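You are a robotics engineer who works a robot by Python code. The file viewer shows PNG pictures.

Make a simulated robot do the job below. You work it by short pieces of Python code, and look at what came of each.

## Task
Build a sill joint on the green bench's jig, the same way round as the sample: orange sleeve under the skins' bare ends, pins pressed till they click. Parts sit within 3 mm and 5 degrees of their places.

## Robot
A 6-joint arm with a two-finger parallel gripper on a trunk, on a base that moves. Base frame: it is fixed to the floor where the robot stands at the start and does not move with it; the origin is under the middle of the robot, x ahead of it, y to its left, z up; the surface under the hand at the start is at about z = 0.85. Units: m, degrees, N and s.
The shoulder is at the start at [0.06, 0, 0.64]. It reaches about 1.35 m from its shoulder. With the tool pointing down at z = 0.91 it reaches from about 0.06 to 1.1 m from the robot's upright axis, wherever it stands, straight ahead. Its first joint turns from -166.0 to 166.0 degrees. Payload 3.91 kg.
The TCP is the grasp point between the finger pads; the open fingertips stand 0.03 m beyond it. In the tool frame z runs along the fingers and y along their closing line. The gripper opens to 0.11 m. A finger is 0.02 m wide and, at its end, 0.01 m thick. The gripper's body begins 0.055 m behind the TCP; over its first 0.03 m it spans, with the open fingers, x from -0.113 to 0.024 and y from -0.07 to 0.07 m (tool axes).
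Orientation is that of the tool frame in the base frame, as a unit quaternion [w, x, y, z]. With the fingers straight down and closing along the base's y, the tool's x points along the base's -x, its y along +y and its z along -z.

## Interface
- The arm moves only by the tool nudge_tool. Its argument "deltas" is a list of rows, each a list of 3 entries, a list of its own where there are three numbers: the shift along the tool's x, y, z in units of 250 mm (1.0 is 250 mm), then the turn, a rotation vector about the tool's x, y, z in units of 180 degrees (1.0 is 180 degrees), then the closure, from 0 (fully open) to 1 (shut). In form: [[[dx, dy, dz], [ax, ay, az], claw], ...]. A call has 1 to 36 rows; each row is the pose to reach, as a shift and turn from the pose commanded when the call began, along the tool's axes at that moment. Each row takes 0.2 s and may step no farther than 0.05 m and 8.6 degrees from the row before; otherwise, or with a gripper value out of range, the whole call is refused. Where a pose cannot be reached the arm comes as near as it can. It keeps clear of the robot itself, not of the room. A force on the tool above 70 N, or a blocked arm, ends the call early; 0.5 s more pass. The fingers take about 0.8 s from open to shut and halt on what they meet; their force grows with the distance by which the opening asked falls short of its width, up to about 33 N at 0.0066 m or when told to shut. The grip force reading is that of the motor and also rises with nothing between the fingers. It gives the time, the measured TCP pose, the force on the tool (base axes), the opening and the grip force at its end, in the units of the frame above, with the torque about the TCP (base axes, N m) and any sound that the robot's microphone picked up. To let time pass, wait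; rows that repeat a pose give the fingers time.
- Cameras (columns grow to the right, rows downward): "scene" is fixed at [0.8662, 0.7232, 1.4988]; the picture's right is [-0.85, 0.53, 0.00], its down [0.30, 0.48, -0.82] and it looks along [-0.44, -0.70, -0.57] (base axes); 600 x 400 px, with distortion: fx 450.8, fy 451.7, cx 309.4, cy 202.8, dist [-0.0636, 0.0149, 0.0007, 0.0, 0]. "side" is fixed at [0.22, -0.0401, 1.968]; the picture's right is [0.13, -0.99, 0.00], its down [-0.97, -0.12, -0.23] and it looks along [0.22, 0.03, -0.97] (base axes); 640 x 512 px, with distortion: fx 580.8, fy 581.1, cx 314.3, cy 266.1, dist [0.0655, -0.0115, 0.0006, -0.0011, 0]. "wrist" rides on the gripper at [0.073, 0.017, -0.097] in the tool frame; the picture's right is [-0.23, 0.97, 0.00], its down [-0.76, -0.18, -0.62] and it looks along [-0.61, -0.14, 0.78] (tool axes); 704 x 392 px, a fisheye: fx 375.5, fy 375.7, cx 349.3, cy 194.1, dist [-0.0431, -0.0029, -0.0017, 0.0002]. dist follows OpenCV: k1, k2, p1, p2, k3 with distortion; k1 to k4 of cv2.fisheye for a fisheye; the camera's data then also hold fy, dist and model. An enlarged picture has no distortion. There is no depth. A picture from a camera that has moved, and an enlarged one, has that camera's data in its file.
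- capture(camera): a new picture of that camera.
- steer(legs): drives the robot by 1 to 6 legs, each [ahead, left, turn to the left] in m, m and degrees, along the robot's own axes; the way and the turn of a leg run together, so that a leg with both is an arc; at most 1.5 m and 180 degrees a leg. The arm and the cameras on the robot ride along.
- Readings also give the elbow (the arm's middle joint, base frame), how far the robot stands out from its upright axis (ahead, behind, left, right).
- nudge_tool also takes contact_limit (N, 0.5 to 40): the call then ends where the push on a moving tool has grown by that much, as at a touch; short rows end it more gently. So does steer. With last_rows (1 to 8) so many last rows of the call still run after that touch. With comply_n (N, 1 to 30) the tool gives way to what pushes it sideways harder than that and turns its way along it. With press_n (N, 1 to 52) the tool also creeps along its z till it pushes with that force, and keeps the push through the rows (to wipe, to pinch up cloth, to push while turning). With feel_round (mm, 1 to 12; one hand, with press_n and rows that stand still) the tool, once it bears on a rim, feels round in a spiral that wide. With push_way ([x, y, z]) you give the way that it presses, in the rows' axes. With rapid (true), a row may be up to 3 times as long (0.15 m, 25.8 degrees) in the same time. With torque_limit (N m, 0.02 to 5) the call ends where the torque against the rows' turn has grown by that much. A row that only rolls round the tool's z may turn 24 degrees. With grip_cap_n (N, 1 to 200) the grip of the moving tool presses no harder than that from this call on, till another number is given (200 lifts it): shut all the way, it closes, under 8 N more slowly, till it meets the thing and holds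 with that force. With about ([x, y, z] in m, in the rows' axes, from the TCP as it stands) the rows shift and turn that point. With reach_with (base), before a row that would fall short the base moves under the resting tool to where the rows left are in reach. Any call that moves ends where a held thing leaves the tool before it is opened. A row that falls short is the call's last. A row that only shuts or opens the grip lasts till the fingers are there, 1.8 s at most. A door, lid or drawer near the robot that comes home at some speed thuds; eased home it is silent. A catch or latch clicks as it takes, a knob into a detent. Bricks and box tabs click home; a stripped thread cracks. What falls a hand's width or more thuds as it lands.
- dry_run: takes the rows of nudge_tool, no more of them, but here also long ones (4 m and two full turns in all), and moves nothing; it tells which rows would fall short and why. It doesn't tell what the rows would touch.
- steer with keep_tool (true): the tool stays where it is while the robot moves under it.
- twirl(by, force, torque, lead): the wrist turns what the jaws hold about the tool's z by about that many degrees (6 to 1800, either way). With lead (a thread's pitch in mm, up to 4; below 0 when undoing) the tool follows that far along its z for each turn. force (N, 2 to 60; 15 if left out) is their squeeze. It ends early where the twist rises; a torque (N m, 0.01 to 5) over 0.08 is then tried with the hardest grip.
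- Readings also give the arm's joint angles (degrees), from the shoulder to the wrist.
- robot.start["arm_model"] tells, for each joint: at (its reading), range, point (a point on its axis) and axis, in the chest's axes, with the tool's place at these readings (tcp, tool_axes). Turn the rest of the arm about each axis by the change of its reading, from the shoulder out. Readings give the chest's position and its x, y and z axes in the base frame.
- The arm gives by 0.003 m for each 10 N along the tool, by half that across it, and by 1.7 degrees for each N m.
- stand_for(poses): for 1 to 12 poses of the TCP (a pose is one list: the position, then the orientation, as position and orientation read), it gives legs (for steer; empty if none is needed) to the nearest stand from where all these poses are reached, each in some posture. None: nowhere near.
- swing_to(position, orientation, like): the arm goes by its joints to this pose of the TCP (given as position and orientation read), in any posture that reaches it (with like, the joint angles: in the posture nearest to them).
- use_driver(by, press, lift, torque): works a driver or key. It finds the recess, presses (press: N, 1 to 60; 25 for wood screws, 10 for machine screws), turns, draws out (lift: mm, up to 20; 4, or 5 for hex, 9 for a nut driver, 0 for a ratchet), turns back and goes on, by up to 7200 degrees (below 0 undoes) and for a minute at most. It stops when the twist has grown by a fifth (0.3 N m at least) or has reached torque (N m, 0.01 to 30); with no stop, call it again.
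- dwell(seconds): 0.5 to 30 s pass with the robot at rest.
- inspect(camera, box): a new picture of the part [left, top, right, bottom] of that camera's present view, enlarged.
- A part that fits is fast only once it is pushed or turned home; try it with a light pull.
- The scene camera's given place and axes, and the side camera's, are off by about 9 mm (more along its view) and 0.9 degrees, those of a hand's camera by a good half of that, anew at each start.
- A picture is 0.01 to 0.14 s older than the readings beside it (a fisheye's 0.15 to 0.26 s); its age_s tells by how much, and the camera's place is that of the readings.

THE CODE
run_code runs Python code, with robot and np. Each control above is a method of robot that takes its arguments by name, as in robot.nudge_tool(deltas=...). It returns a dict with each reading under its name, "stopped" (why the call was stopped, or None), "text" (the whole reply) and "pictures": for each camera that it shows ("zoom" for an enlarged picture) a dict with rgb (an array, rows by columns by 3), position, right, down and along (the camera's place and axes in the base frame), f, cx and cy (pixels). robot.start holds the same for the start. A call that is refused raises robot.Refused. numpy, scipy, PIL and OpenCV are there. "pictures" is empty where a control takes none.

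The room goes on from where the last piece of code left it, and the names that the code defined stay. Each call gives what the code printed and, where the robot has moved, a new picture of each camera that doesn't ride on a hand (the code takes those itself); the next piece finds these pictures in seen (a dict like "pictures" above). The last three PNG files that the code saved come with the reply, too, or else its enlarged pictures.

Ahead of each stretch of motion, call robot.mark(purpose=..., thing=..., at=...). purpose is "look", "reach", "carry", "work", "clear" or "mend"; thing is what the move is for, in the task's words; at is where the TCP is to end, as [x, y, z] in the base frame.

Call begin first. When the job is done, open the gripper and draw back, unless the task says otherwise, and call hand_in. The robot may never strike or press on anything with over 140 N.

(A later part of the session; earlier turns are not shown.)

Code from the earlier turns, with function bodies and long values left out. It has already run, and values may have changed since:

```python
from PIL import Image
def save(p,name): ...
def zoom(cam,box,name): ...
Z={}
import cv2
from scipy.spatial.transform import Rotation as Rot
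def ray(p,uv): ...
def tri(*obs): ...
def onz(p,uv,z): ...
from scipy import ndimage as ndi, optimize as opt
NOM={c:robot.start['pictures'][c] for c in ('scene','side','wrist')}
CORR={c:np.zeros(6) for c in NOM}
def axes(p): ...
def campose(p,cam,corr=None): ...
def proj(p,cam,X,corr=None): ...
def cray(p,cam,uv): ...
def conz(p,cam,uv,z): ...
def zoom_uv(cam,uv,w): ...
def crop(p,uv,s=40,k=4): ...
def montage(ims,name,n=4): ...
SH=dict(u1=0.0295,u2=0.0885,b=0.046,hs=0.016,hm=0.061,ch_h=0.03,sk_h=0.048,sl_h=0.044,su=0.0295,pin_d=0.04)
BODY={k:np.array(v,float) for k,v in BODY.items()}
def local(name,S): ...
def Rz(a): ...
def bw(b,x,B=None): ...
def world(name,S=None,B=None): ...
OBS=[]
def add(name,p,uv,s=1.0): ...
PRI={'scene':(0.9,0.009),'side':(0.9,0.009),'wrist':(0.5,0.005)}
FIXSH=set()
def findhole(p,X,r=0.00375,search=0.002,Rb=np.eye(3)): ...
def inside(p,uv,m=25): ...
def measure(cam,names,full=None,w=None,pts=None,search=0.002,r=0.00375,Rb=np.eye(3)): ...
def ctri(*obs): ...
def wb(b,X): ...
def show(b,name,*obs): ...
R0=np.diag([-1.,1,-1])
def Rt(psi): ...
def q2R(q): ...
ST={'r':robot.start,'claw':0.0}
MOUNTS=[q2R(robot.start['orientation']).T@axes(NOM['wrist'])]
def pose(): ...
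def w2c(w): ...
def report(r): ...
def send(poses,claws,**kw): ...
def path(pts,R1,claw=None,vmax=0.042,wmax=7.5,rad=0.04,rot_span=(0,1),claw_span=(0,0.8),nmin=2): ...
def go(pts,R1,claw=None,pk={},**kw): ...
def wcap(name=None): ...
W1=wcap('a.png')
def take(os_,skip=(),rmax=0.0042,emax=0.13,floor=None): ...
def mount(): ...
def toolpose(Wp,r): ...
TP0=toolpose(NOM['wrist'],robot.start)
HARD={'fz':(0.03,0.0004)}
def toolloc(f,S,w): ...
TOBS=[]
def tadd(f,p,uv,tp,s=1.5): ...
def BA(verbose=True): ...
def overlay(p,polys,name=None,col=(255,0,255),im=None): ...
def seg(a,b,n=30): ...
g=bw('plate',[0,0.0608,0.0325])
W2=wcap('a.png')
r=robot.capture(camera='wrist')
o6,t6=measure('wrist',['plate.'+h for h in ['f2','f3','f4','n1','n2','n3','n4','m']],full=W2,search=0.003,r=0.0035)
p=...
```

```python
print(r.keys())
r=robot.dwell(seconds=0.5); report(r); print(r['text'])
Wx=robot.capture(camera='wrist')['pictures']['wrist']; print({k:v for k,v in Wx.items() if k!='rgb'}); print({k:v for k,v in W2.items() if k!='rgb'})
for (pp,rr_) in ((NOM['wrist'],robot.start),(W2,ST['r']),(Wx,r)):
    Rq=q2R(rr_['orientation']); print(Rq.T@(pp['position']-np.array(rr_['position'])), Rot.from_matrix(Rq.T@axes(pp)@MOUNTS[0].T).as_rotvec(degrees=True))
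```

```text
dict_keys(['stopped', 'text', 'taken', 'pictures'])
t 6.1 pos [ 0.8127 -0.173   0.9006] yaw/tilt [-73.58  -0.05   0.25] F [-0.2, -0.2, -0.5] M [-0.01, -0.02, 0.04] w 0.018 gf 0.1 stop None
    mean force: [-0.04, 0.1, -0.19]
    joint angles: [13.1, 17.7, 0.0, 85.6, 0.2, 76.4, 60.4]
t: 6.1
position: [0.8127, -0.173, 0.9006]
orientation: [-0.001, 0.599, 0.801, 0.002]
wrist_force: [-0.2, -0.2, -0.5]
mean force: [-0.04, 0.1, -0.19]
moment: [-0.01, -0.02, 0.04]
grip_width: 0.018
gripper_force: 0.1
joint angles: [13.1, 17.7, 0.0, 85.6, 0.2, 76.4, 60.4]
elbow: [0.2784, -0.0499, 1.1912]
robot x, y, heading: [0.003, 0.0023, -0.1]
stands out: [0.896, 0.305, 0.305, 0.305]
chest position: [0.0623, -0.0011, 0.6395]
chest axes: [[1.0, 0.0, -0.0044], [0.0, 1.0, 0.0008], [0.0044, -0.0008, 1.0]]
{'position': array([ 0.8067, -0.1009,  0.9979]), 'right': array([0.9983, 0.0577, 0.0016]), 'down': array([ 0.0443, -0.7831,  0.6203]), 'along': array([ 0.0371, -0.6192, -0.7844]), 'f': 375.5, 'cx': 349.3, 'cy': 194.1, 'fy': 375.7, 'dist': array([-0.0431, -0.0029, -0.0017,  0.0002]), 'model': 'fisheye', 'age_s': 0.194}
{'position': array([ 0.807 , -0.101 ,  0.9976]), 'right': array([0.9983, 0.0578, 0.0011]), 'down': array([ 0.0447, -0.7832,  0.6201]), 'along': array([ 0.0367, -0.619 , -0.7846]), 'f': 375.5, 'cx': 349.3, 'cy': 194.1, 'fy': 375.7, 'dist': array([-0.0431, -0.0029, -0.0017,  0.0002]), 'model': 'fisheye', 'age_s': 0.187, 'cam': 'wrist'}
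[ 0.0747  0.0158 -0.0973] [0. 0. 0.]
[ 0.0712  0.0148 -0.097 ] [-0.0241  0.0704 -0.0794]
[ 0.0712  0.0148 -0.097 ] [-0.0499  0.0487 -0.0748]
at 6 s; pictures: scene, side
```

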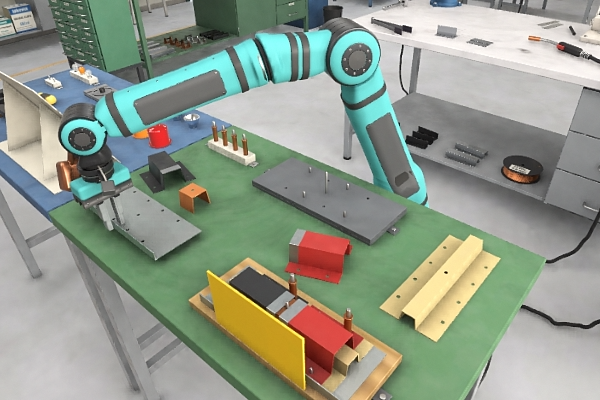

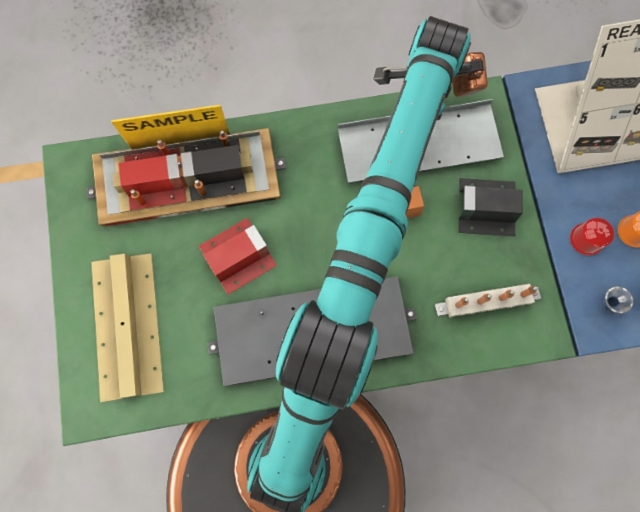

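```python
ST['r']=r
MT=np.array([0.073,0.017,-0.097])
def toolpose(Wp,r):
    return (np.array(Wp['position'])-axes(Wp)@mount().T@MT,axes(Wp),r['grip_width'])
TP0n=toolpose(NOM['wrist'],robot.start); TP1n=toolpose(W1,{'grip_width':0.0352}); TP2=toolpose(W2,{'grip_width':0.018})
TOBS[:]=[(f,p,uv,s,TP0n if tp is TP0 else TP1n) for f,p,uv,s,tp in TOBS]
for f,uv in {'s4':(202.5,192.5),'s3':(260,166.5),'s2':(392,104),'s1':(444,79.5)}.items(): tadd(f,Z['sc2_f'],uv,TP2,0.7)
take(o6,floor=0.00015,skip=('plate.m',))
rr=BA(); print((rr[len(OBS)-7:]*1e3).round(2))
print(TP0n[0],TP1n[0],TP2[0])
```

```text
skip plate.m wrist
scene [-1.28 -0.12  0.69] [ 2.1  4.1 23.3] +- [0.05 0.07 0.06] [1.3 0.9 1.2]
side [-0.15 -0.05 -0.18] [ 6.1 -2.1  1. ] +- [0.08 0.07 0.08] [1.6 1.7 1.3]
wrist [-0.64 -0.14  0.01] [-0.6 -8.1  3.2] +- [0.04 0.04 0.07] [0.2 0.3 0.6]
{'u1': 29.91, 'u2': 89.73, 'b': 45.85, 'hs': 16.32, 'hm': 60.27, 'ch_h': 24.74, 'sk_h': 48.0, 'sl_h': 44.0, 'su': 29.5, 'pin_d': 41.8, 'sx': 22.62, 'sy1': 25.12, 'sy2': 45.8, 'sz': -62.63, 'fx': 9.43, 'fo': 0.48, 'fz': 29.97}
jig [  0.3512  -0.0253   0.8673 -72.8707] +- [0.0005 0.0007 0.0006 0.1147]
plate [  0.7573  -0.1923   0.8653 -72.8707] +- [0.0001 0.0002 0.0006 0.0817]
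sleeve [  0.6268  -0.1777   0.8923 -71.    ] +- [ 0.0003  0.0004  0.0006 60.    ]
chan [ 0.3158  0.3284  0.8514 16.1745] +- [0.0009 0.0009 0.0007 0.089 ]
red [  0.4793   0.1412   0.8511 -50.6738] +- [0.0006 0.0007 0.0007 0.1538]
blk [  0.6444  -0.3396   0.8514 -86.5805] +- [0.0003 0.0003 0.0006 0.1185]
rack [  0.4526  -0.3533   0.9332 -72.861 ] +- [0.0006 0.0009 0.0009 0.6038]
rms mm 0.35459535826602157 worst [('plate.n1', 'wrist', 1.23), ('tool.s2', 'scene', 0.97), ('tool.s3', 'scene', 0.94), ('tool.s3', 'scene', 0.92), ('tool.s1', 'scene', 0.91), ('tool.s4', 'scene', 0.85), ('tool.s4', 'scene', 0.84), ('plate.f2', 'wrist', 0.83)]
[0.83 0.65 0.69 1.23 0.77 0.29 0.13 0.12 0.05 0.12 0.22 0.84 0.92 0.97 0.91 0.3  0.11 0.18 0.58 0.48 0.26 0.43 0.85 0.94 0.77 0.72]
[ 0.6526 -0.2556  1.2042] [ 0.8193 -0.1728  0.9607] [ 0.8115 -0.1754  0.9003]
at 6 s; pictures: none, as the robot has not moved
```

```python
MNOM=mount()
VIEWS={}
def newview(name,Wp,r):
    Rm=axes(Wp)@MNOM.T
    VIEWS[name]=dict(p1=np.array(r['position'],float),p2=np.array(Wp['position'])-Rm@MT,R=Rm,w=r['grip_width'],d=np.zeros(6),W=Wp)
    Wp['view']=name
def vpose(name,d=None):
    V=VIEWS[name]; d=V['d'] if d is None else d
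    return (V['p1']+V['p2'])/2+d[3:],Rot.from_rotvec(d[:3]).as_matrix()@V['R']
newview('v0',NOM['wrist'],robot.start)
newview('v1',W1,{'position':[0.8196,-0.1729,0.9599],'grip_width':0.0352})
newview('v2',W2,{'position':[0.813,-0.1731,0.9003],'grip_width':0.018})
def viewof(p):
    if 'view' in p: return p['view']
    k=min(VIEWS,key=lambda k:np.linalg.norm(VIEWS[k]['W']['position']-p['position'])+np.linalg.norm(VIEWS[k]['W']['along']-p['along'])); p['view']=k; return k
TOBS[:]=[(f,p,uv,s,'v0' if tp is TP0n else 'v1' if tp is TP1n else 'v2') for f,p,uv,s,tp in TOBS]
def wristcam(tp,c=None):
    c=CORR['wrist'] if c is None else c
    return tp[1]@MNOM@Rot.from_rotvec(c[:3]).as_matrix(), tp[0]+tp[1]@(MT+MNOM@c[3:])
def campose(p,cam,corr=None):
    if cam=='wrist': return wristcam(vpose(viewof(p)))
    c=CORR[cam]; R=axes(NOM[cam]); return R@Rot.from_rotvec(c[:3]).as_matrix(), np.array(p['position'],float)+R@c[3:]
SIGV=(np.radians(0.15),0.0007)
from scipy.sparse import lil_matrix
def BA(verbose=True,only=None):
    cams=list(CORR); sk=[k for k in SH if k not in FIXSH]; bs=[b for b in BODY if any(o[0].startswith(b+'.') for o in OBS)]; vs=list(VIEWS)
    x0=np.concatenate([CORR[c] for c in cams]+[[SH[k] for k in sk]]+[BODY[b] for b in bs]+[VIEWS[v]['d'] for v in vs])
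    ALL=[o+(None,) for o in OBS]+[('tool.'+o[0],)+o[1:] for o in TOBS]
    DC=[];Wt=[];CI=[];FL=[]
    for n,p,uv,s,tv in ALL:
        o,d=ray(p,uv); dc=axes(p).T@d; DC.append(dc); Wt.append(p['f']/dc[2]/s)
        CI.append(2+vs.index(viewof(p)) if p['cam']=='wrist' else ['scene','side'].index(p['cam'])); FL.append(0.00006 if tv is None else 0.0001)
    DC=np.array(DC);Wt=np.array(Wt);CI=np.array(CI);FL=np.array(FL)
    S0=dict(SH); B0={b:BODY[b].copy() for b in bs}; AX={c:axes(NOM[c]) for c in ('scene','side')}
    names=sorted({o[0] for o in OBS}); NI=np.array([names.index(o[0]) for o in OBS])
    def un(x):
        C={c:x[6*i:6*i+6] for i,c in enumerate(cams)}; i=6*len(cams)
        S=dict(SH); S.update(dict(zip(sk,x[i:i+len(sk)]))); i+=len(sk)
        B={b:x[i+4*j:i+4*j+4] for j,b in enumerate(bs)}; i+=4*len(bs)
        return C,S,B,{v:x[i+6*j:i+6*j+6] for j,v in enumerate(vs)}
    def res(x,raw=False):
        C,S,B,V=un(x); TP={v:vpose(v,V[v]) for v in vs}
        CP=[(AX[c]@Rot.from_rotvec(C[c][:3]).as_matrix(),NOM[c]['position']+AX[c]@C[c][3:]) for c in ('scene','side')]+[wristcam(TP[v],C['wrist']) for v in vs]
        RB={b:Rz(B[b][3]) for b in bs}
        X=np.array([RB[n.split('.')[0]]@local(n,S)+B[n.split('.')[0]][:3] for n in names])[NI]
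        X=np.vstack([X,[TP[v][0]+TP[v][1]@toolloc(f,S,VIEWS[v]['w']) for f,p,uv,s,v in TOBS]])
        q=np.einsum('nij,ni->nj',np.array([c[0] for c in CP])[CI],X-np.array([c[1] for c in CP])[CI]); L=np.linalg.norm(q,axis=1); e=q/L[:,None]-DC
        if raw: return np.linalg.norm(e,axis=1)*L
        e=e/np.hypot(1/Wt,FL/L)[:,None]; n2=(e**2).sum(1,keepdims=True)+1e-12
        r=[(e*np.sqrt(2*4*(np.sqrt(1+n2/4)-1)/n2)).ravel()]
        for c in cams:
            r.append(C[c][:3]/np.radians(PRI[c][0]/1.5)); r.append(C[c][3:]/(PRI[c][1]*np.array([.6,.6,1.2])))
        r.append(np.array([(S[k]-HARD[k][0])/HARD[k][1] if k in HARD else (S[k]-S0[k])/0.05 for k in sk]))
        for b in bs: r.append((B[b]-B0[b])/[.2,.2,.2,60])
        for v in vs: r.append(V[v][:3]/SIGV[0]); r.append(V[v][3:]/SIGV[1])
        return np.concatenate(r)
    sol=opt.least_squares(res,x0,x_scale='jac',max_nfev=25)
    C,S,B,V=un(sol.x); CORR.update({c:v.copy() for c,v in C.items()}); SH.update(S); BODY.update({b:v.copy() for b,v in B.items()})
    for v in vs: VIEWS[v]['d']=V[v].copy()
    sd=np.sqrt(np.diag(np.linalg.inv(sol.jac.T@sol.jac))); Cs,Ss,Bs,Vs=un(sd); rr=res(sol.x,True)
    if verbose:
        for c in cams: print(c,np.degrees(CORR[c][:3]).round(2),(CORR[c][3:]*1e3).round(1),'+-',np.degrees(Cs[c][:3]).round(2),(Cs[c][3:]*1e3).round(1))
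        print({k:round(float(SH[k])*1e3,2) for k in SH})
        for b in bs: print(b,BODY[b],'+-',Bs[b])
        for v in vs[-5:]:
            p,R=vpose(v); print(v,p,Rot.from_matrix(R@R0.T).as_euler('zyx',degrees=True).round(2),'read-true',((VIEWS[v]['p1']-p)*1e3).round(1),'cam-true',((VIEWS[v]['p2']-p)*1e3).round(1),'rot',np.degrees(V[v][:3]).round(2))
        print('rms mm',np.sqrt((rr**2).mean())*1e3,'worst',[(ALL[i][0],ALL[i][1]['cam'],float(round(rr[i]*1e3,2))) for i in np.argsort(-rr)[:8]])
    return rr
rr=BA()
```

```text
scene [-1.37  0.06  0.85] [ 0.7  4.1 18.3] +- [0.04 0.1  0.08] [2.1 1.1 2.5]
side [-0.11 -0.02  0.05] [ 3.  -1.7 -2.3] +- [0.08 0.07 0.12] [1.8 1.8 2.7]
wrist [-0.47 -0.23  0.25] [-0.5 -7.6  2.1] +- [0.09 0.1  0.09] [0.2 0.4 0.8]
{'u1': 30.01, 'u2': 90.0, 'b': 46.0, 'hs': 16.41, 'hm': 60.48, 'ch_h': 24.84, 'sk_h': 48.0, 'sl_h': 44.0, 'su': 29.5, 'pin_d': 41.92, 'sx': 22.96, 'sy1': 25.17, 'sy2': 45.9, 'sz': -63.6, 'fx': 9.44, 'fo': 0.68, 'fz': 29.88}
jig [  0.3507  -0.0222   0.8668 -73.1176] +- [0.0011 0.0012 0.0009 0.1455]
plate [  0.7574  -0.1914   0.865  -73.1213] +- [0.0005 0.0005 0.0008 0.1254]
sleeve [  0.6266  -0.1765   0.8918 -71.    ] +- [ 0.0006  0.0006  0.0008 60.    ]
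chan [ 0.3166  0.3328  0.851  15.9396] +- [0.0016 0.0017 0.001  0.128 ]
red [  0.4798   0.1443   0.8508 -50.9109] +- [0.0011 0.0012 0.0009 0.1771]
blk [  0.6436  -0.3388   0.8507 -86.8018] +- [0.0007 0.0007 0.0009 0.151 ]
rack [  0.451   -0.3517   0.9326 -73.0864] +- [0.0011 0.0012 0.0011 0.6054]
v0 [ 0.6534 -0.2551  1.2042] [-0.01  0.16  0.1 ] read-true [ 0.8  0.8 -0.4] cam-true [-0.7 -0.4 -0. ] rot [-0.01  0.01  0.02]
v1 [ 0.8192 -0.1732  0.9601] [-72.8   -0.4   -0.29] read-true [ 0.4  0.3 -0.2] cam-true [0.1 0.3 0.6] rot [-0.02 -0.13 -0.01]
v2 [ 0.8125 -0.1737  0.9003] [-73.55   0.05   0.13] read-true [ 0.5  0.6 -0. ] cam-true [-1.  -1.7 -0. ] rot [-0.11  0.11 -0.03]
rms mm 0.1827739010112348 worst [('jig.f1s', 'side', 0.75), ('jig.n2s', 'scene', 0.6), ('rack.p2', 'side', 0.51), ('rack.p4', 'side', 0.47), ('rack.p4', 'scene', 0.47), ('tool.s3', 'scene', 0.45), ('tool.s1', 'scene', 0.42), ('tool.s2', 'scene', 0.41)]
at 6 s; pictures: none, as the robot has not moved
```

```python
def pose():
    if ST.get('pv') and ST['pv'][0] is ST['r']: return vpose(ST['pv'][1])
    r=ST['r']; return np.array(r['position'],float),q2R(r['orientation'])
NV=[3]
def wcap(name=None):
    r=robot.capture(camera='wrist'); p=r['pictures']['wrist']; p['cam']='wrist'
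    v='v%d'%NV[0]; NV[0]+=1; newview(v,p,ST['r']); ST['pv']=(ST['r'],v)
    if name: save(p,name)
    pp,R=vpose(v); print(v,pp,Rot.from_matrix(R@R0.T).as_euler('zyx',degrees=True).round(2))
    return p
_zu=zoom_uv
def zoom_uv(cam,uv,w):
    p=_zu(cam,uv,w)
    if cam=='wrist': p['view']=ST['pv'][1]
    return p
ST['pv']=(ST['r'],'v2')
g=bw('plate',[0,0.0608,0.0332]); Rg=Rt(BODY['plate'][3]); p0,Ra=pose(); print(g-p0)
c=ST['claw']
send([((p0+g)/2,Rg),(g,Rg),(g,Rg),(g,Rg),(g,Rg),(g,Rg)],[c,c,c,1,1,1])
W3=wcap('a.png')
Z['sc3_f']=zoom_uv('scene',(105,205),100); save(Z['sc3_f'],'b.png')
```

```text
[ 0.0031 -0.     -0.0021]
t 7.7 pos [ 0.8179 -0.1738  0.8991] yaw/tilt [-73.01   0.02   0.16] F [-0.2, -1.1, 0.2] M [0.01, -0.02, 0.02] w 0.0018 gf 32.5 stop None
    mean force: [-0.66, 0.03, 0.13]
    joint angles: [13.0, 18.2, 0.0, 85.1, 0.3, 76.6, 60.0]
    joints allow a turn about the tool's z of: [110.0, -230.0]
v3 [ 0.8168 -0.1736  0.899 ] [-72.95  -0.03   0.35]
at 8 s; pictures: scene, side, a.png, b.png
```

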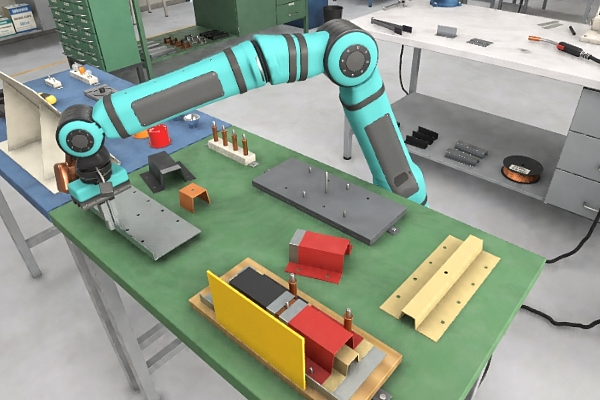

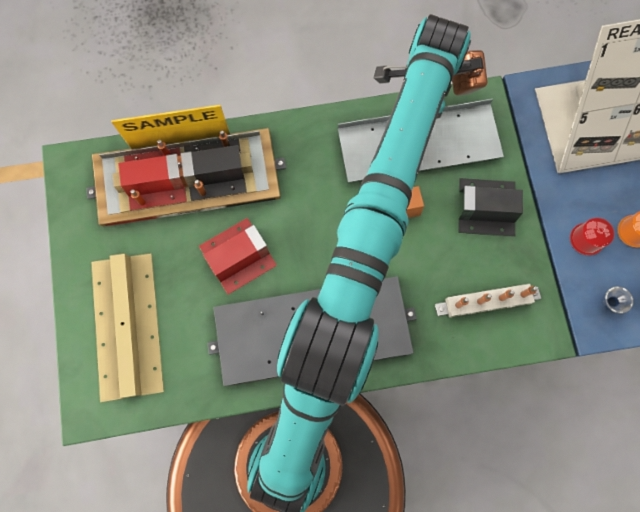

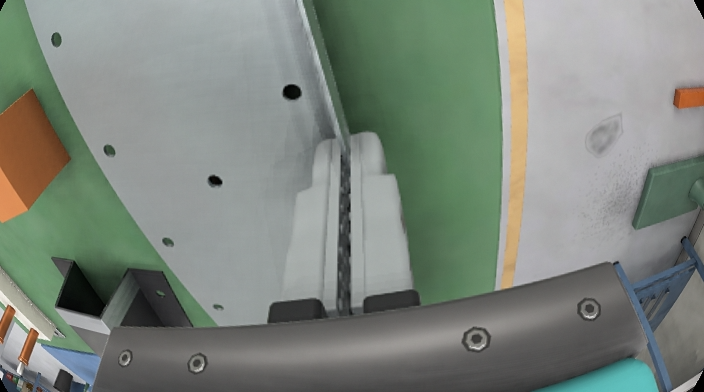

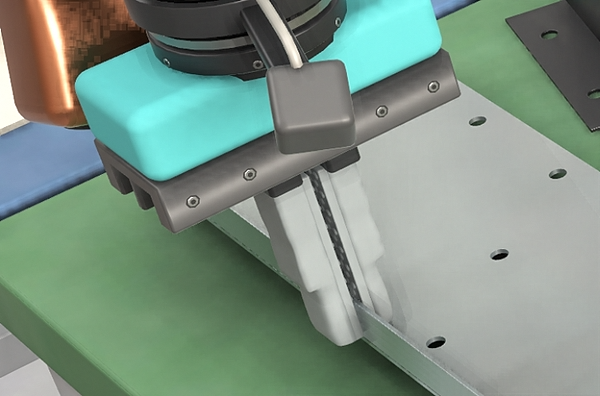

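```python
robot.mark(purpose='carry',thing='grey plate',at=list(map(float,bw('jig',[0,0.0608,0.036]))))
p0,Ra=pose()
go([p0+[0,0,0.035]],Ra,pk=dict(vmax=0.009))
W4=wcap('a.png')
Z['sc4_f']=zoom_uv('scene',(135,205),150); save(Z['sc4_f'],'b.png')
```

```text
t 9.5 pos [ 0.8175 -0.1743  0.9333] yaw/tilt [-73.01   0.02   0.16] F [0.1, 0.2, -0.1] M [0.0, -0.01, 0.01] w 0.0 gf 26.0 stop None
    joint angles: [13.0, 17.8, 0.0, 82.1, 0.3, 80.0, 59.9]
    joints allow a turn about the tool's z of: [110.0, -230.0]
v4 [ 0.8171 -0.1743  0.9336] [-73.02  -0.     0.34]
at 9 s; pictures: scene, side, a.png, b.png
```

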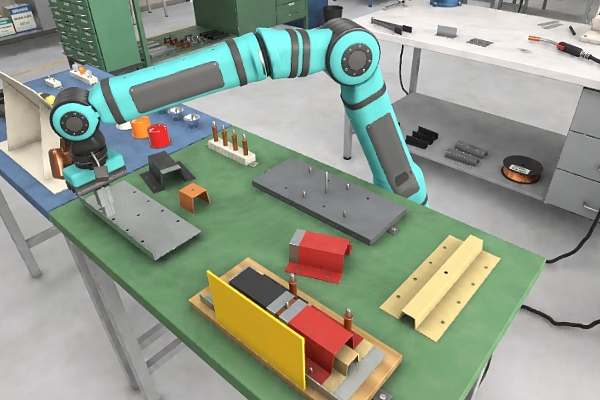

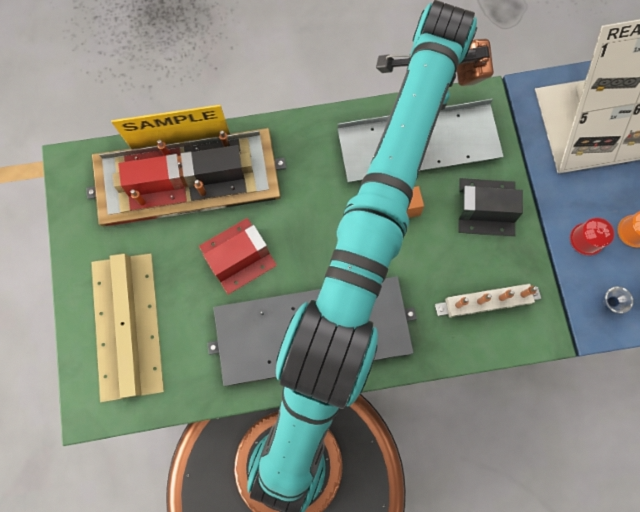

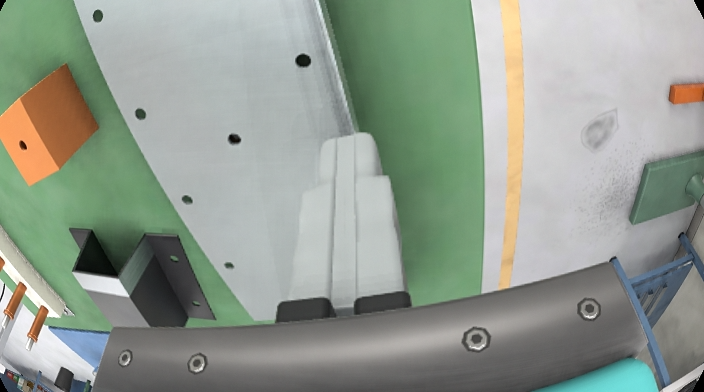

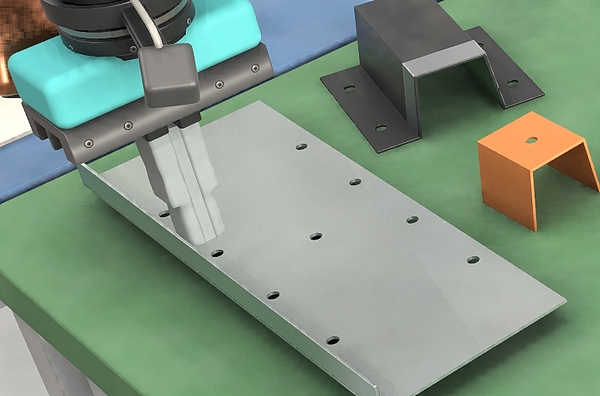

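```python
print(ST['r']['text'])
o7,t7=measure('scene',['plate.'+h for h in ['f1','f2','f3','n1','n2','n3','n4','m']],r=0.0035)
for n,p,uv,rad,e in o7: print(n,(wb('plate',conz(p,'scene',uv,BODY['plate'][2]))*1e3).round(2))
p=zoom_uv('wrist',proj(W4,'wrist',bw('plate',[0,0,0])),40); save(p,'a.png')
p=zoom_uv('wrist',(345,130),90); save(p,'b.png')
p=zoom_uv('scene',(160,245),60); save(p,'c.png')
```

```text
t: 9.5
position: [0.8175, -0.1743, 0.9333]
orientation: [-0.001, 0.595, 0.804, 0.001]
wrist_force: [0.1, 0.2, -0.1]
moment: [0.0, -0.01, 0.01]
grip_width: 0.0
gripper_force: 26.0
joint angles: [13.0, 17.8, 0.0, 82.1, 0.3, 80.0, 59.9]
elbow: [0.278, -0.0492, 1.1901]
joints allow a turn about the tool's z of: [110.0, -230.0]
robot x, y, heading: [0.003, 0.0023, -0.1]
stands out: [0.901, 0.305, 0.305, 0.305]
chest position: [0.0623, -0.0011, 0.6395]
chest axes: [[1.0, 0.0, -0.0044], [0.0, 1.0, 0.0008], [0.0044, -0.0008, 1.0]]
plate.f1 [-90.34  46.96   0.  ]
plate.f2 [-30.31  46.87   0.  ]
plate.f3 [29.56 46.78  0.  ]
plate.n1 [-90.47 -45.     0.  ]
plate.n2 [-30.43 -45.01   0.  ]
plate.n3 [ 29.5  -45.13   0.  ]
plate.n4 [ 89.46 -45.14   0.  ]
plate.m [-0.4   0.93  0.  ]
at 9 s; pictures: a.png, b.png, c.png
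```

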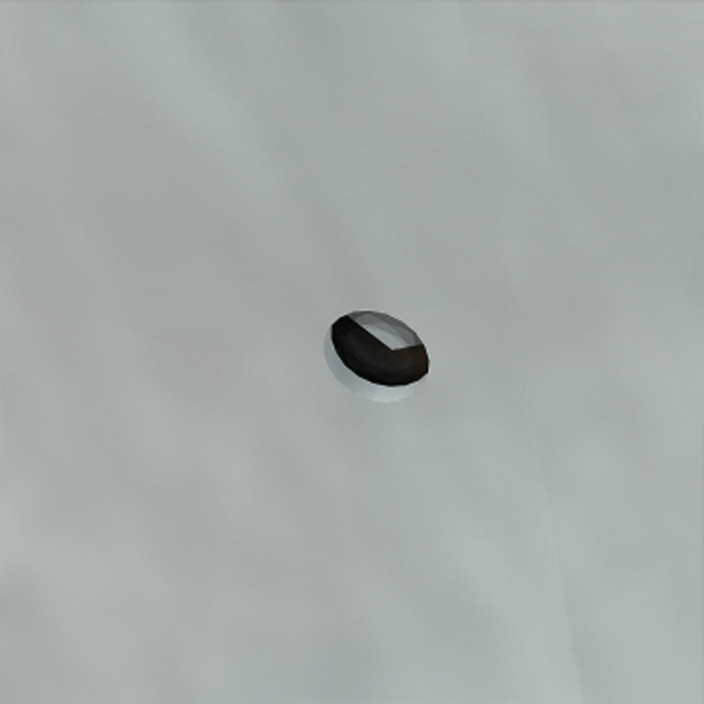

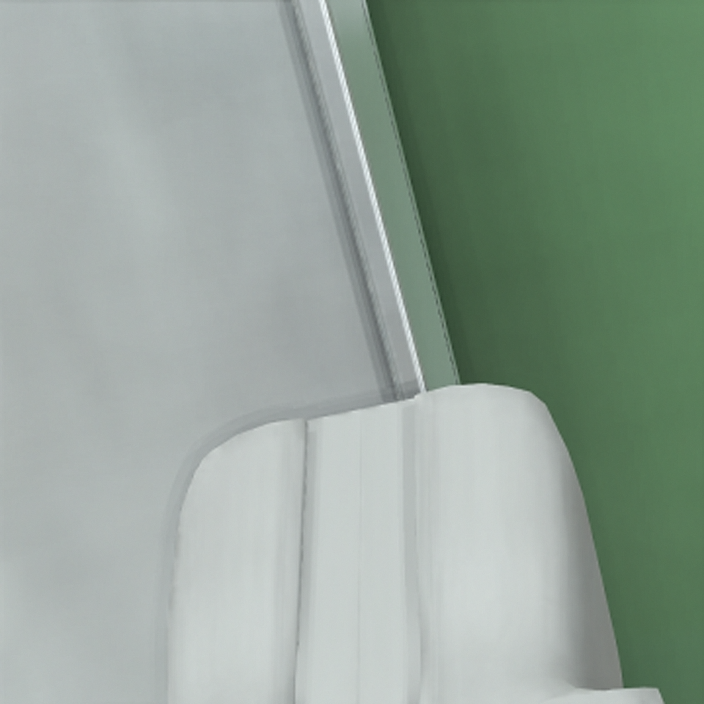

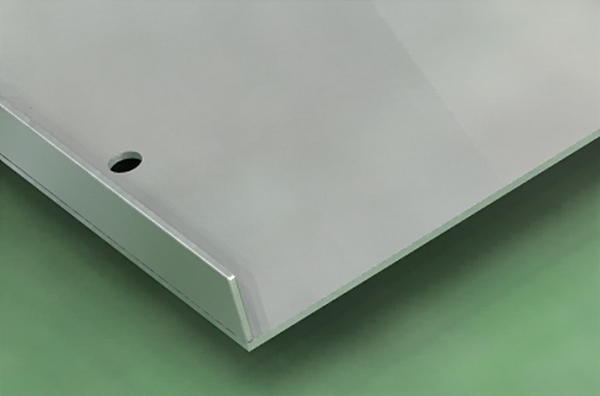

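```python
# the plate is no longer where the first pictures saw it: keep the old fit as a reference body
PL=BODY['plate'].copy(); PL[:3]=bw('plate',[-0.0004,0.0009,0]); 
def bl(q,x): return np.asarray(x,float)@Rz(q[3]).T+q[:3]
g=bl(PL,[0,0.0608,0.0305]); Rg=Rt(PL[3]); print(g)
robot.mark(purpose='mend',thing='grey plate',at=list(map(float,g)))
p0,Ra=pose(); c=w2c(0.014)
zs=[p0[2]-0.003,p0[2]-0.008,p0[2]-0.014,g[2]+0.014,g[2]+0.009,g[2]+0.005,g[2]+0.002,g[2]]
send([(np.array([g[0],g[1],z]),Rg) for z in zs],[c]*len(zs),contact_limit=4)
W5=wcap('a.png')
Z['sc5_f']=zoom_uv('scene',(108,215),60); save(Z['sc5_f'],'b.png')
p=zoom_uv('wrist',(345,140),110); save(p,'c.png')
```

```text
[ 0.8163 -0.1731  0.8955]
t 11.6 pos [ 0.8161 -0.173   0.8961] yaw/tilt [-73.01   0.04  -0.25] F [0.2, -0.3, 2.8] M [-0.02, 0.0, 0.01] w 0.0141 gf 0.0 stop None
    joint angles: [12.7, 18.1, 0.0, 85.5, -0.3, 76.1, 60.4]
    joints allow a turn about the tool's z of: [110.0, -230.0]
v5 [ 0.8161 -0.1727  0.8965] [-73.03  -0.11  -0.32]
at 12 s; pictures: scene, side, a.png, b.png, c.png
```

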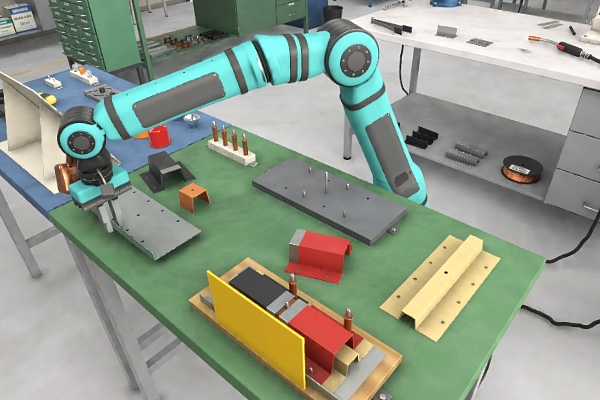

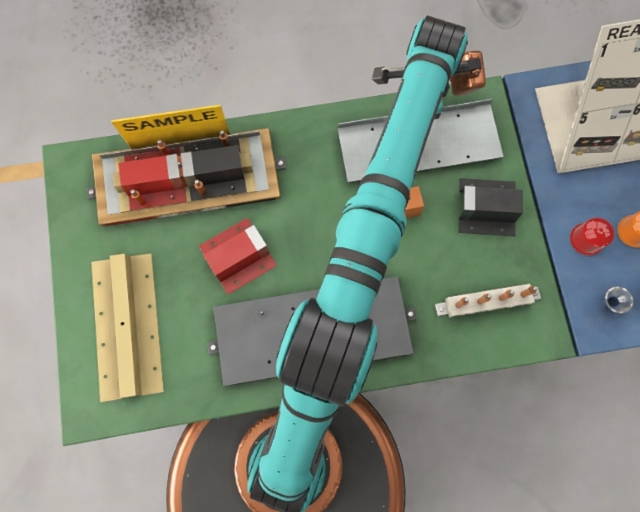

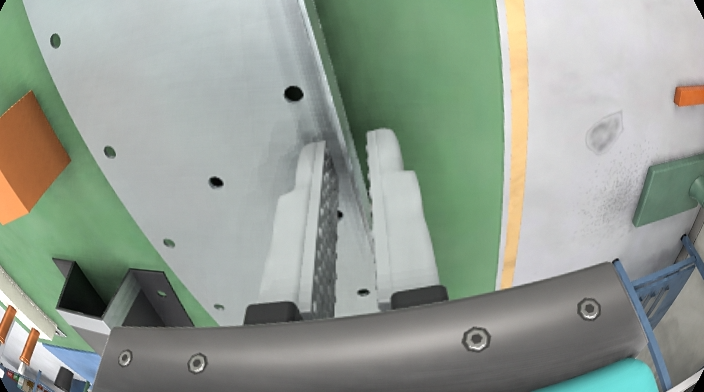

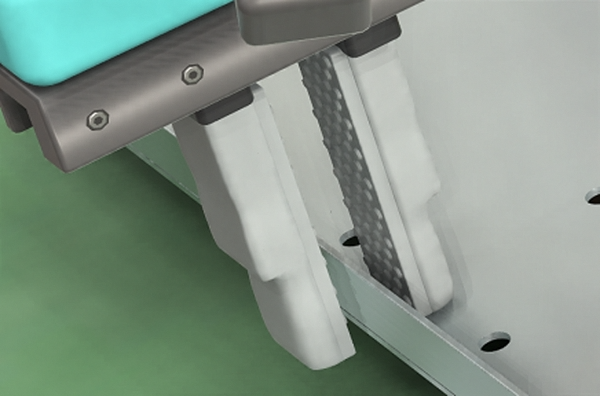

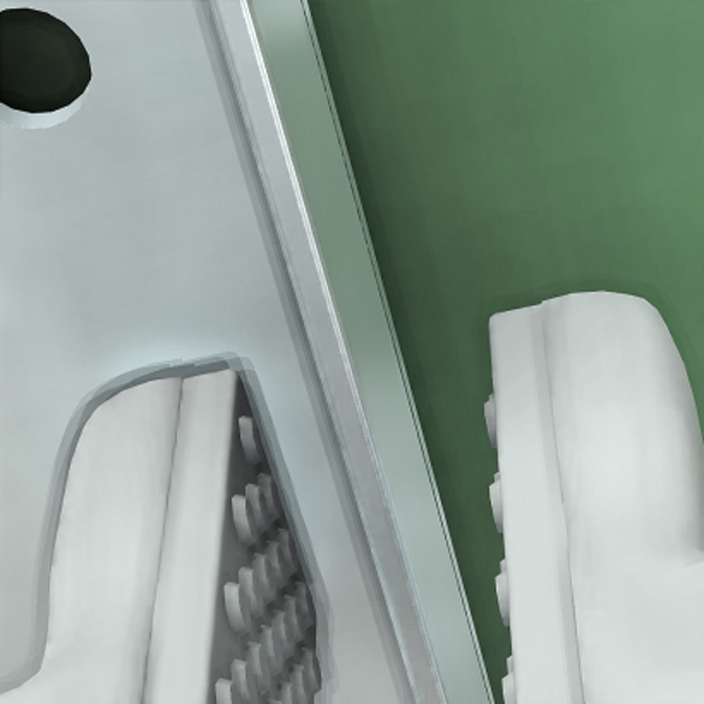

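```python
p0,Ra=pose(); g=p0+[0,0,0.0003]
send([(g,Ra)]*4,[1]*4)
p0,Ra=pose()
send([(p0+[0,0,z],Ra) for z in (0.001,0.002,0.003,0.004,0.004,0.004,0.004)],[1]*7)
W6=wcap()
p=zoom_uv('wrist',(345,140),110); save(p,'c.png')
Z['sc6_f']=zoom_uv('scene',(135,215),130); save(Z['sc6_f'],'b.png')
def rigid_from(os_,body,X0,R0_,quiet=False,sig=(0.05,0.5)):
    """6-dof pose of a body from hole sightings"""
    L=np.array([local(n,SH) for n,*_ in os_]); rays=[cray(p,p['cam'],uv) for n,p,uv,*_ in os_]
    O=np.array([r[0] for r in rays]);D=np.array([r[1] for r in rays])
    def f(x):
        P=L@(Rot.from_rotvec(x[:3]).as_matrix()@R0_).T+X0+x[3:]-O
        return np.r_[(P-(P*D).sum(1,keepdims=True)*D).ravel()/1e-4,x[:3]/sig[1],x[3:]/sig[0]]
    s=opt.least_squares(f,np.zeros(6),x_scale=1e-3,loss='soft_l1',f_scale=2)
    R=Rot.from_rotvec(s.x[:3]).as_matrix()@R0_; X=X0+s.x[3:]
    if not quiet: print(body,X,'yaw,pitch,roll',Rot.from_matrix(R).as_euler('ZYX',degrees=True).round(2),'res mm',(np.linalg.norm(s.fun[:-6].reshape(-1,3),axis=1)*0.1).round(2))
    return X,R
def good(os_,lo=0.0032,hi=0.0041,emax=0.13): return [o for o in os_ if lo<o[3]<hi and o[4]<emax]
names=['plate.'+h for h in ['f1','f2','n1','n2','n3','n4','m']]
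pts={n:bl(PL,local(n,SH))+[0,0,0.002] for n in names}
oa,ta=measure('scene',names,pts=pts,r=0.0035,search=0.004)
ob,tb=measure('wrist',names[1:6],full=W6,pts=pts,r=0.0035,search=0.004)
montage(ta+tb,'a.png',6)
rigid_from(good(oa+ob),'plate',PL[:3],Rz(PL[3]))
```

```text
t 12.8 pos [ 0.8159 -0.173   0.8962] yaw/tilt [-73.17   0.04  -0.25] F [-2.3, -2.4, 2.0] M [0.07, -0.01, -0.01] w 0.0016 gf 33.2 stop None
    mean force: [-2.26, -2.07, 1.6]
    joint angles: [12.7, 18.1, 0.0, 85.5, -0.3, 76.1, 60.4]
    joints allow a turn about the tool's z of: [110.0, -230.0]
t 14.2 pos [ 0.8167 -0.1711  0.8973] yaw/tilt [-73.01  -0.28  -0.2 ] F [0.4, 0.3, -5.8] M [-0.1, -0.3, 0.0] w 0.0016 gf 32.6 stop None
    mean force: [-0.02, -0.1, -5.29]
    joint angles: [12.7, 17.9, 0.0, 85.6, -0.2, 75.9, 60.3]
    joints allow a turn about the tool's z of: [110.0, -230.0]
v6 [ 0.8164 -0.1715  0.8973] [-73.08  -0.28  -0.23]
plate [ 0.7581 -0.1903  0.8655] yaw,pitch,roll [-73.15   0.01   0.37] res mm [0.07 0.06 0.11 0.06 0.16 0.06 0.29 0.19 0.1  0.12 0.11]
at 14 s; pictures: scene, side, c.png, b.png, a.png
```

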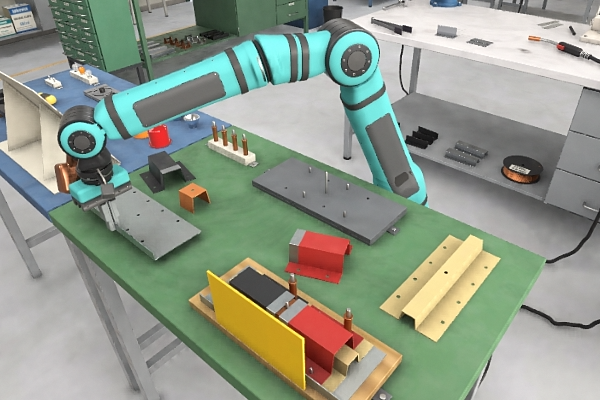

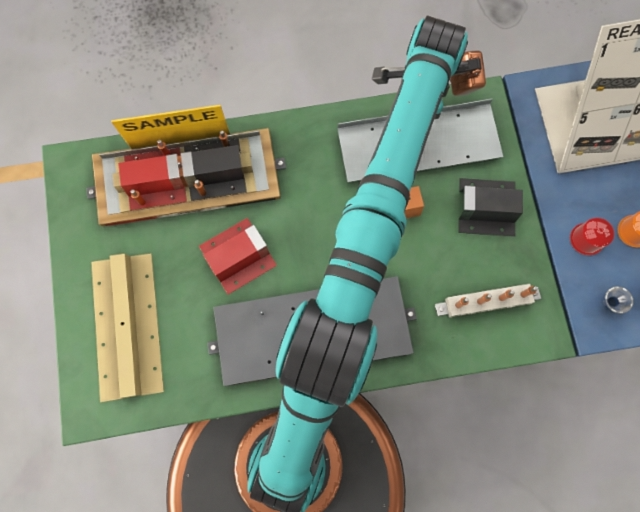

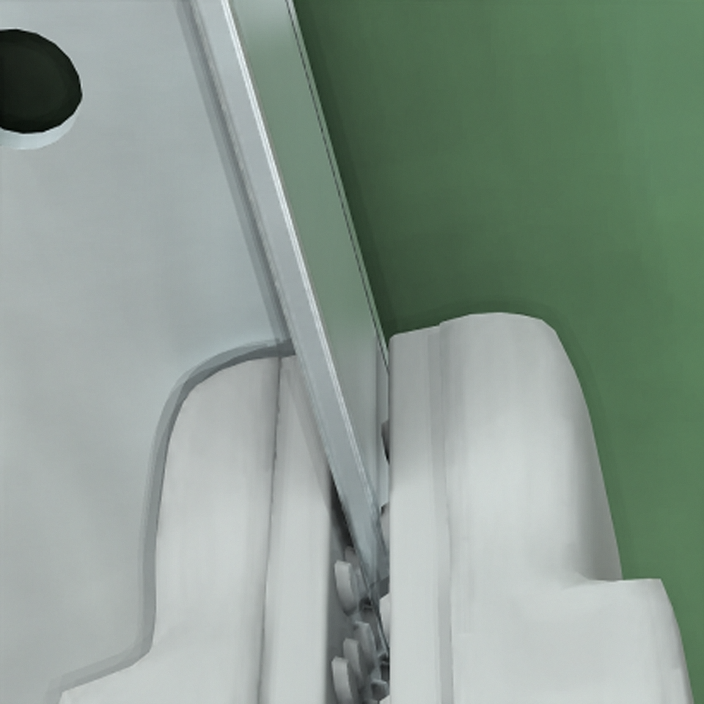

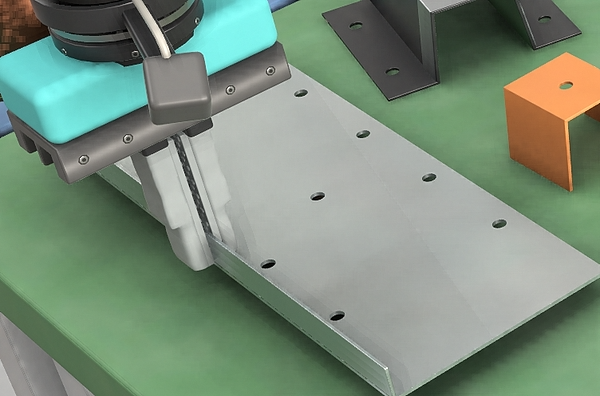

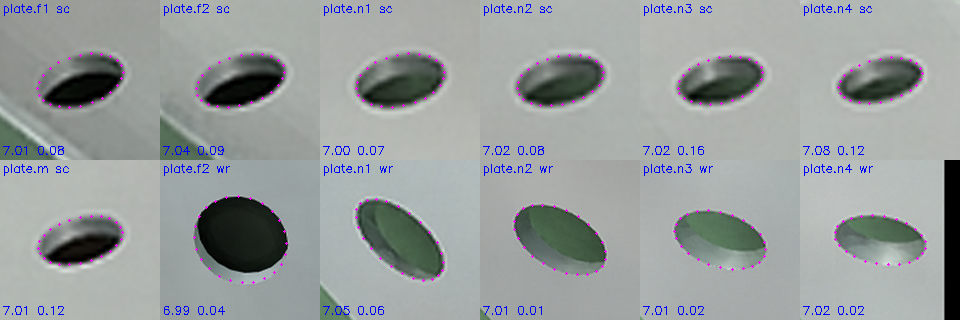

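```python
robot.mark(purpose='carry',thing='grey plate',at=list(map(float,bw('jig',[0,0.0608,0.034]))))
p0,Ra=pose()
send([(p0+[0,0,z],Ra) for z in (0.001,0.003,0.006,0.009,0.012,0.014,0.015,0.015,0.015)],[1]*9)
W7=wcap()
p=zoom_uv('wrist',(345,140),110); save(p,'c.png')
Z['sc7_f']=zoom_uv('scene',(135,215),130); save(Z['sc7_f'],'b.png')
pts={n:bl(PL,local(n,SH))+[0,0.001,0.0145] for n in names}
oa,ta=measure('scene',names,pts=pts,r=0.0035,search=0.004)
ob,tb=measure('wrist',names[1:6],full=W7,pts=pts,r=0.0035,search=0.004)
montage(ta+tb,'a.png',6)
Xp,Rp=rigid_from(good(oa+ob),'plate',PL[:3]+[0,0,0.015],Rz(PL[3]))
```

```text
t 16.2 pos [ 0.8174 -0.1719  0.9147] yaw/tilt [-73.17  -0.09  -0.07] F [-1.1, 0.2, -6.9] M [0.15, -0.29, 0.02] w 0.0016 gf 33.1 stop None
    mean force: [-0.06, -0.24, -6.59]
    joint angles: [12.9, 17.8, 0.0, 83.9, 0.1, 77.9, 60.2]
    joints allow a turn about the tool's z of: [110.0, -230.0]
v7 [ 0.8172 -0.1728  0.9149] [-73.04  -0.22   0.06]
plate [ 0.7585 -0.1919  0.8824] yaw,pitch,roll [-73.13   0.23   0.3 ] res mm [0.36 0.2  0.28 0.32 0.57 0.41 0.16 0.36 0.52]
at 16 s; pictures: scene, side, c.png, b.png, a.png
```

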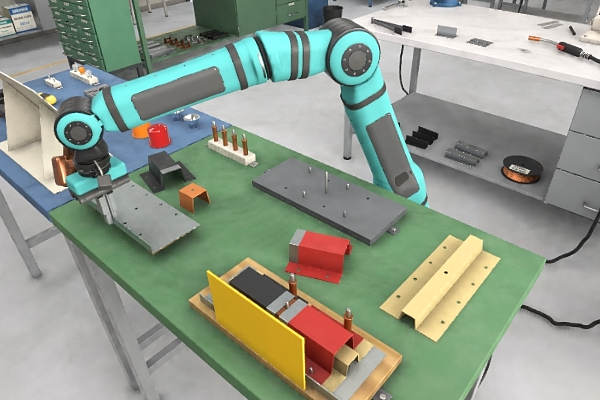

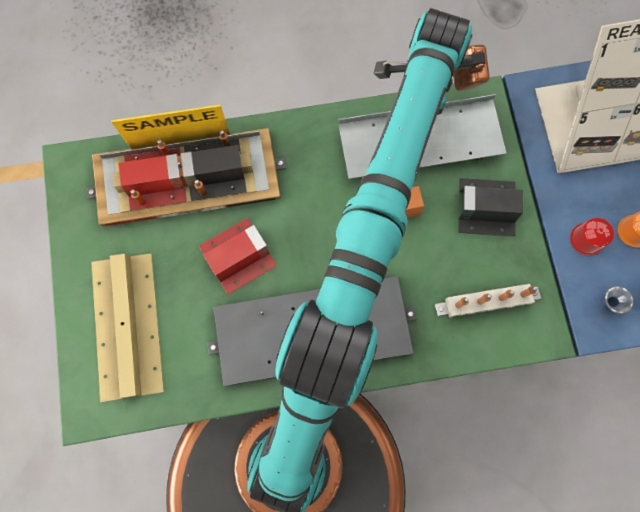

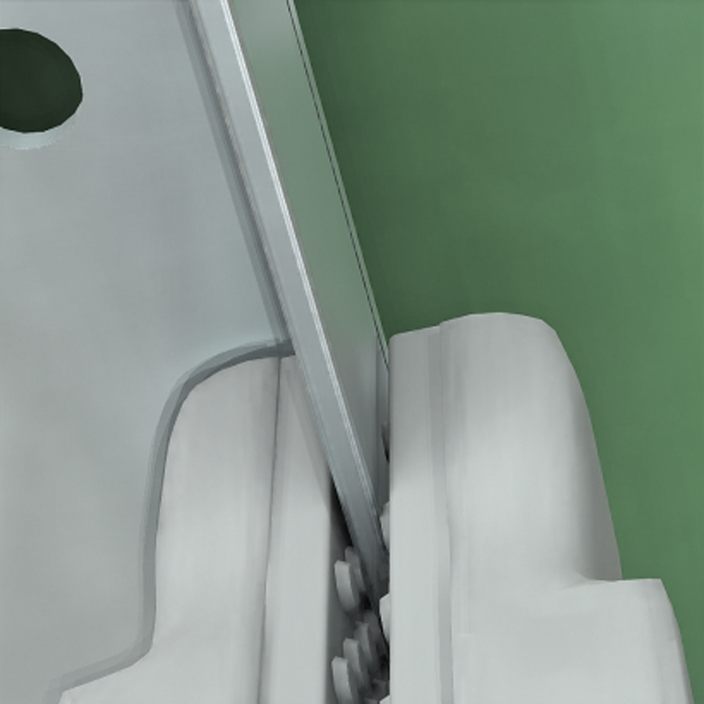

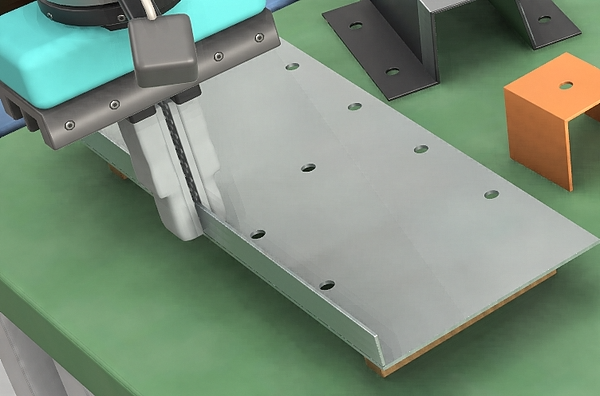

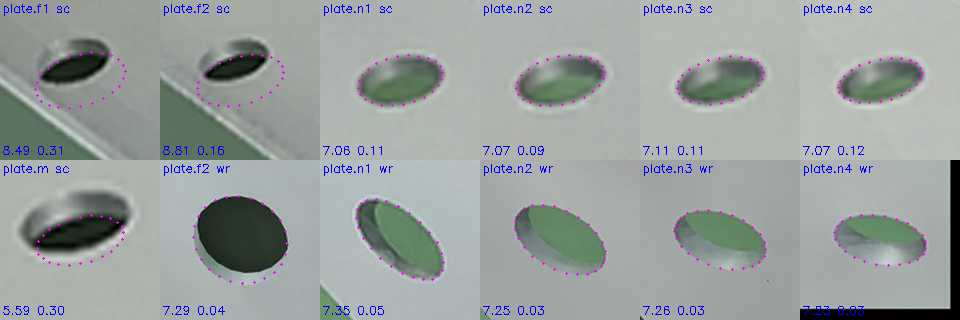

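```python
def ss(x): x=np.clip(x,0,1); return x*x*(3-2*x)
def in_hand(os_,body,X0,R0_):
    X,R=rigid_from(os_,body,X0,R0_); p,Rr=pose(); return Rr.T@(X-p),Rr.T@R
HX,HR=in_hand(good(ob),'plate',Xp,Rp); print(HX,Rot.from_matrix(R0@HR).as_euler('ZYX',degrees=True))
def tool_for(X,R):
    Rr=R@HR.T; return X-Rr@HX,Rr
J=BODY['jig']
g,Rg=tool_for(bw('jig',[0,0,0.072]),Rz(J[3])); print(g,Rot.from_matrix(Rg@R0.T).as_euler('zyx',degrees=True))
p0,Ra=pose(); rv=Rot.from_matrix(Ra.T@Rg).as_rotvec(); ps=[]
for i in range(1,34):
    a=ss((i-6)/27); b=ss(i/16)
    ps.append((np.r_[p0[:2]+(g-p0)[:2]*a,p0[2]+(g-p0)[2]*b],Ra@Rot.from_rotvec(rv*a).as_matrix()))
send(ps,[1]*len(ps),dry=True)
send(ps,[1]*len(ps))
W8=wcap('a.png')
Z['sc8']=zoom_uv('scene',(330,190),180); save(Z['sc8'],'b.png')
Z['sd8']=zoom_uv('side',(310,335),230); save(Z['sd8'],'c.png')
```

```text
plate [ 0.7593 -0.1913  0.8833] yaw,pitch,roll [-73.13   0.35   0.72] res mm [0.01 0.01 0.02 0.   0.  ]
[-0.0007 -0.0609  0.0314] [-0.0957  0.3556  0.4931]
[ 0.409  -0.0034  0.9696] [-73.0188   0.3686  -0.4835]
every row is in reach
t 24.0 pos [ 0.4088 -0.0014  0.97  ] yaw/tilt [-73.16   0.61  -0.83] F [0.3, 1.1, -7.8] M [0.09, -0.31, -0.01] w 0.0016 gf 32.5 stop None
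    joint angles: [-0.3, -24.0, 0.0, 121.3, -0.8, 83.3, 73.6]
    joints allow a turn about the tool's z of: [90.0, -240.0]
v8 [ 0.409  -0.0012  0.9712] [-73.16   0.67  -0.71]
at 24 s; pictures: scene, side, a.png, b.png, c.png
```

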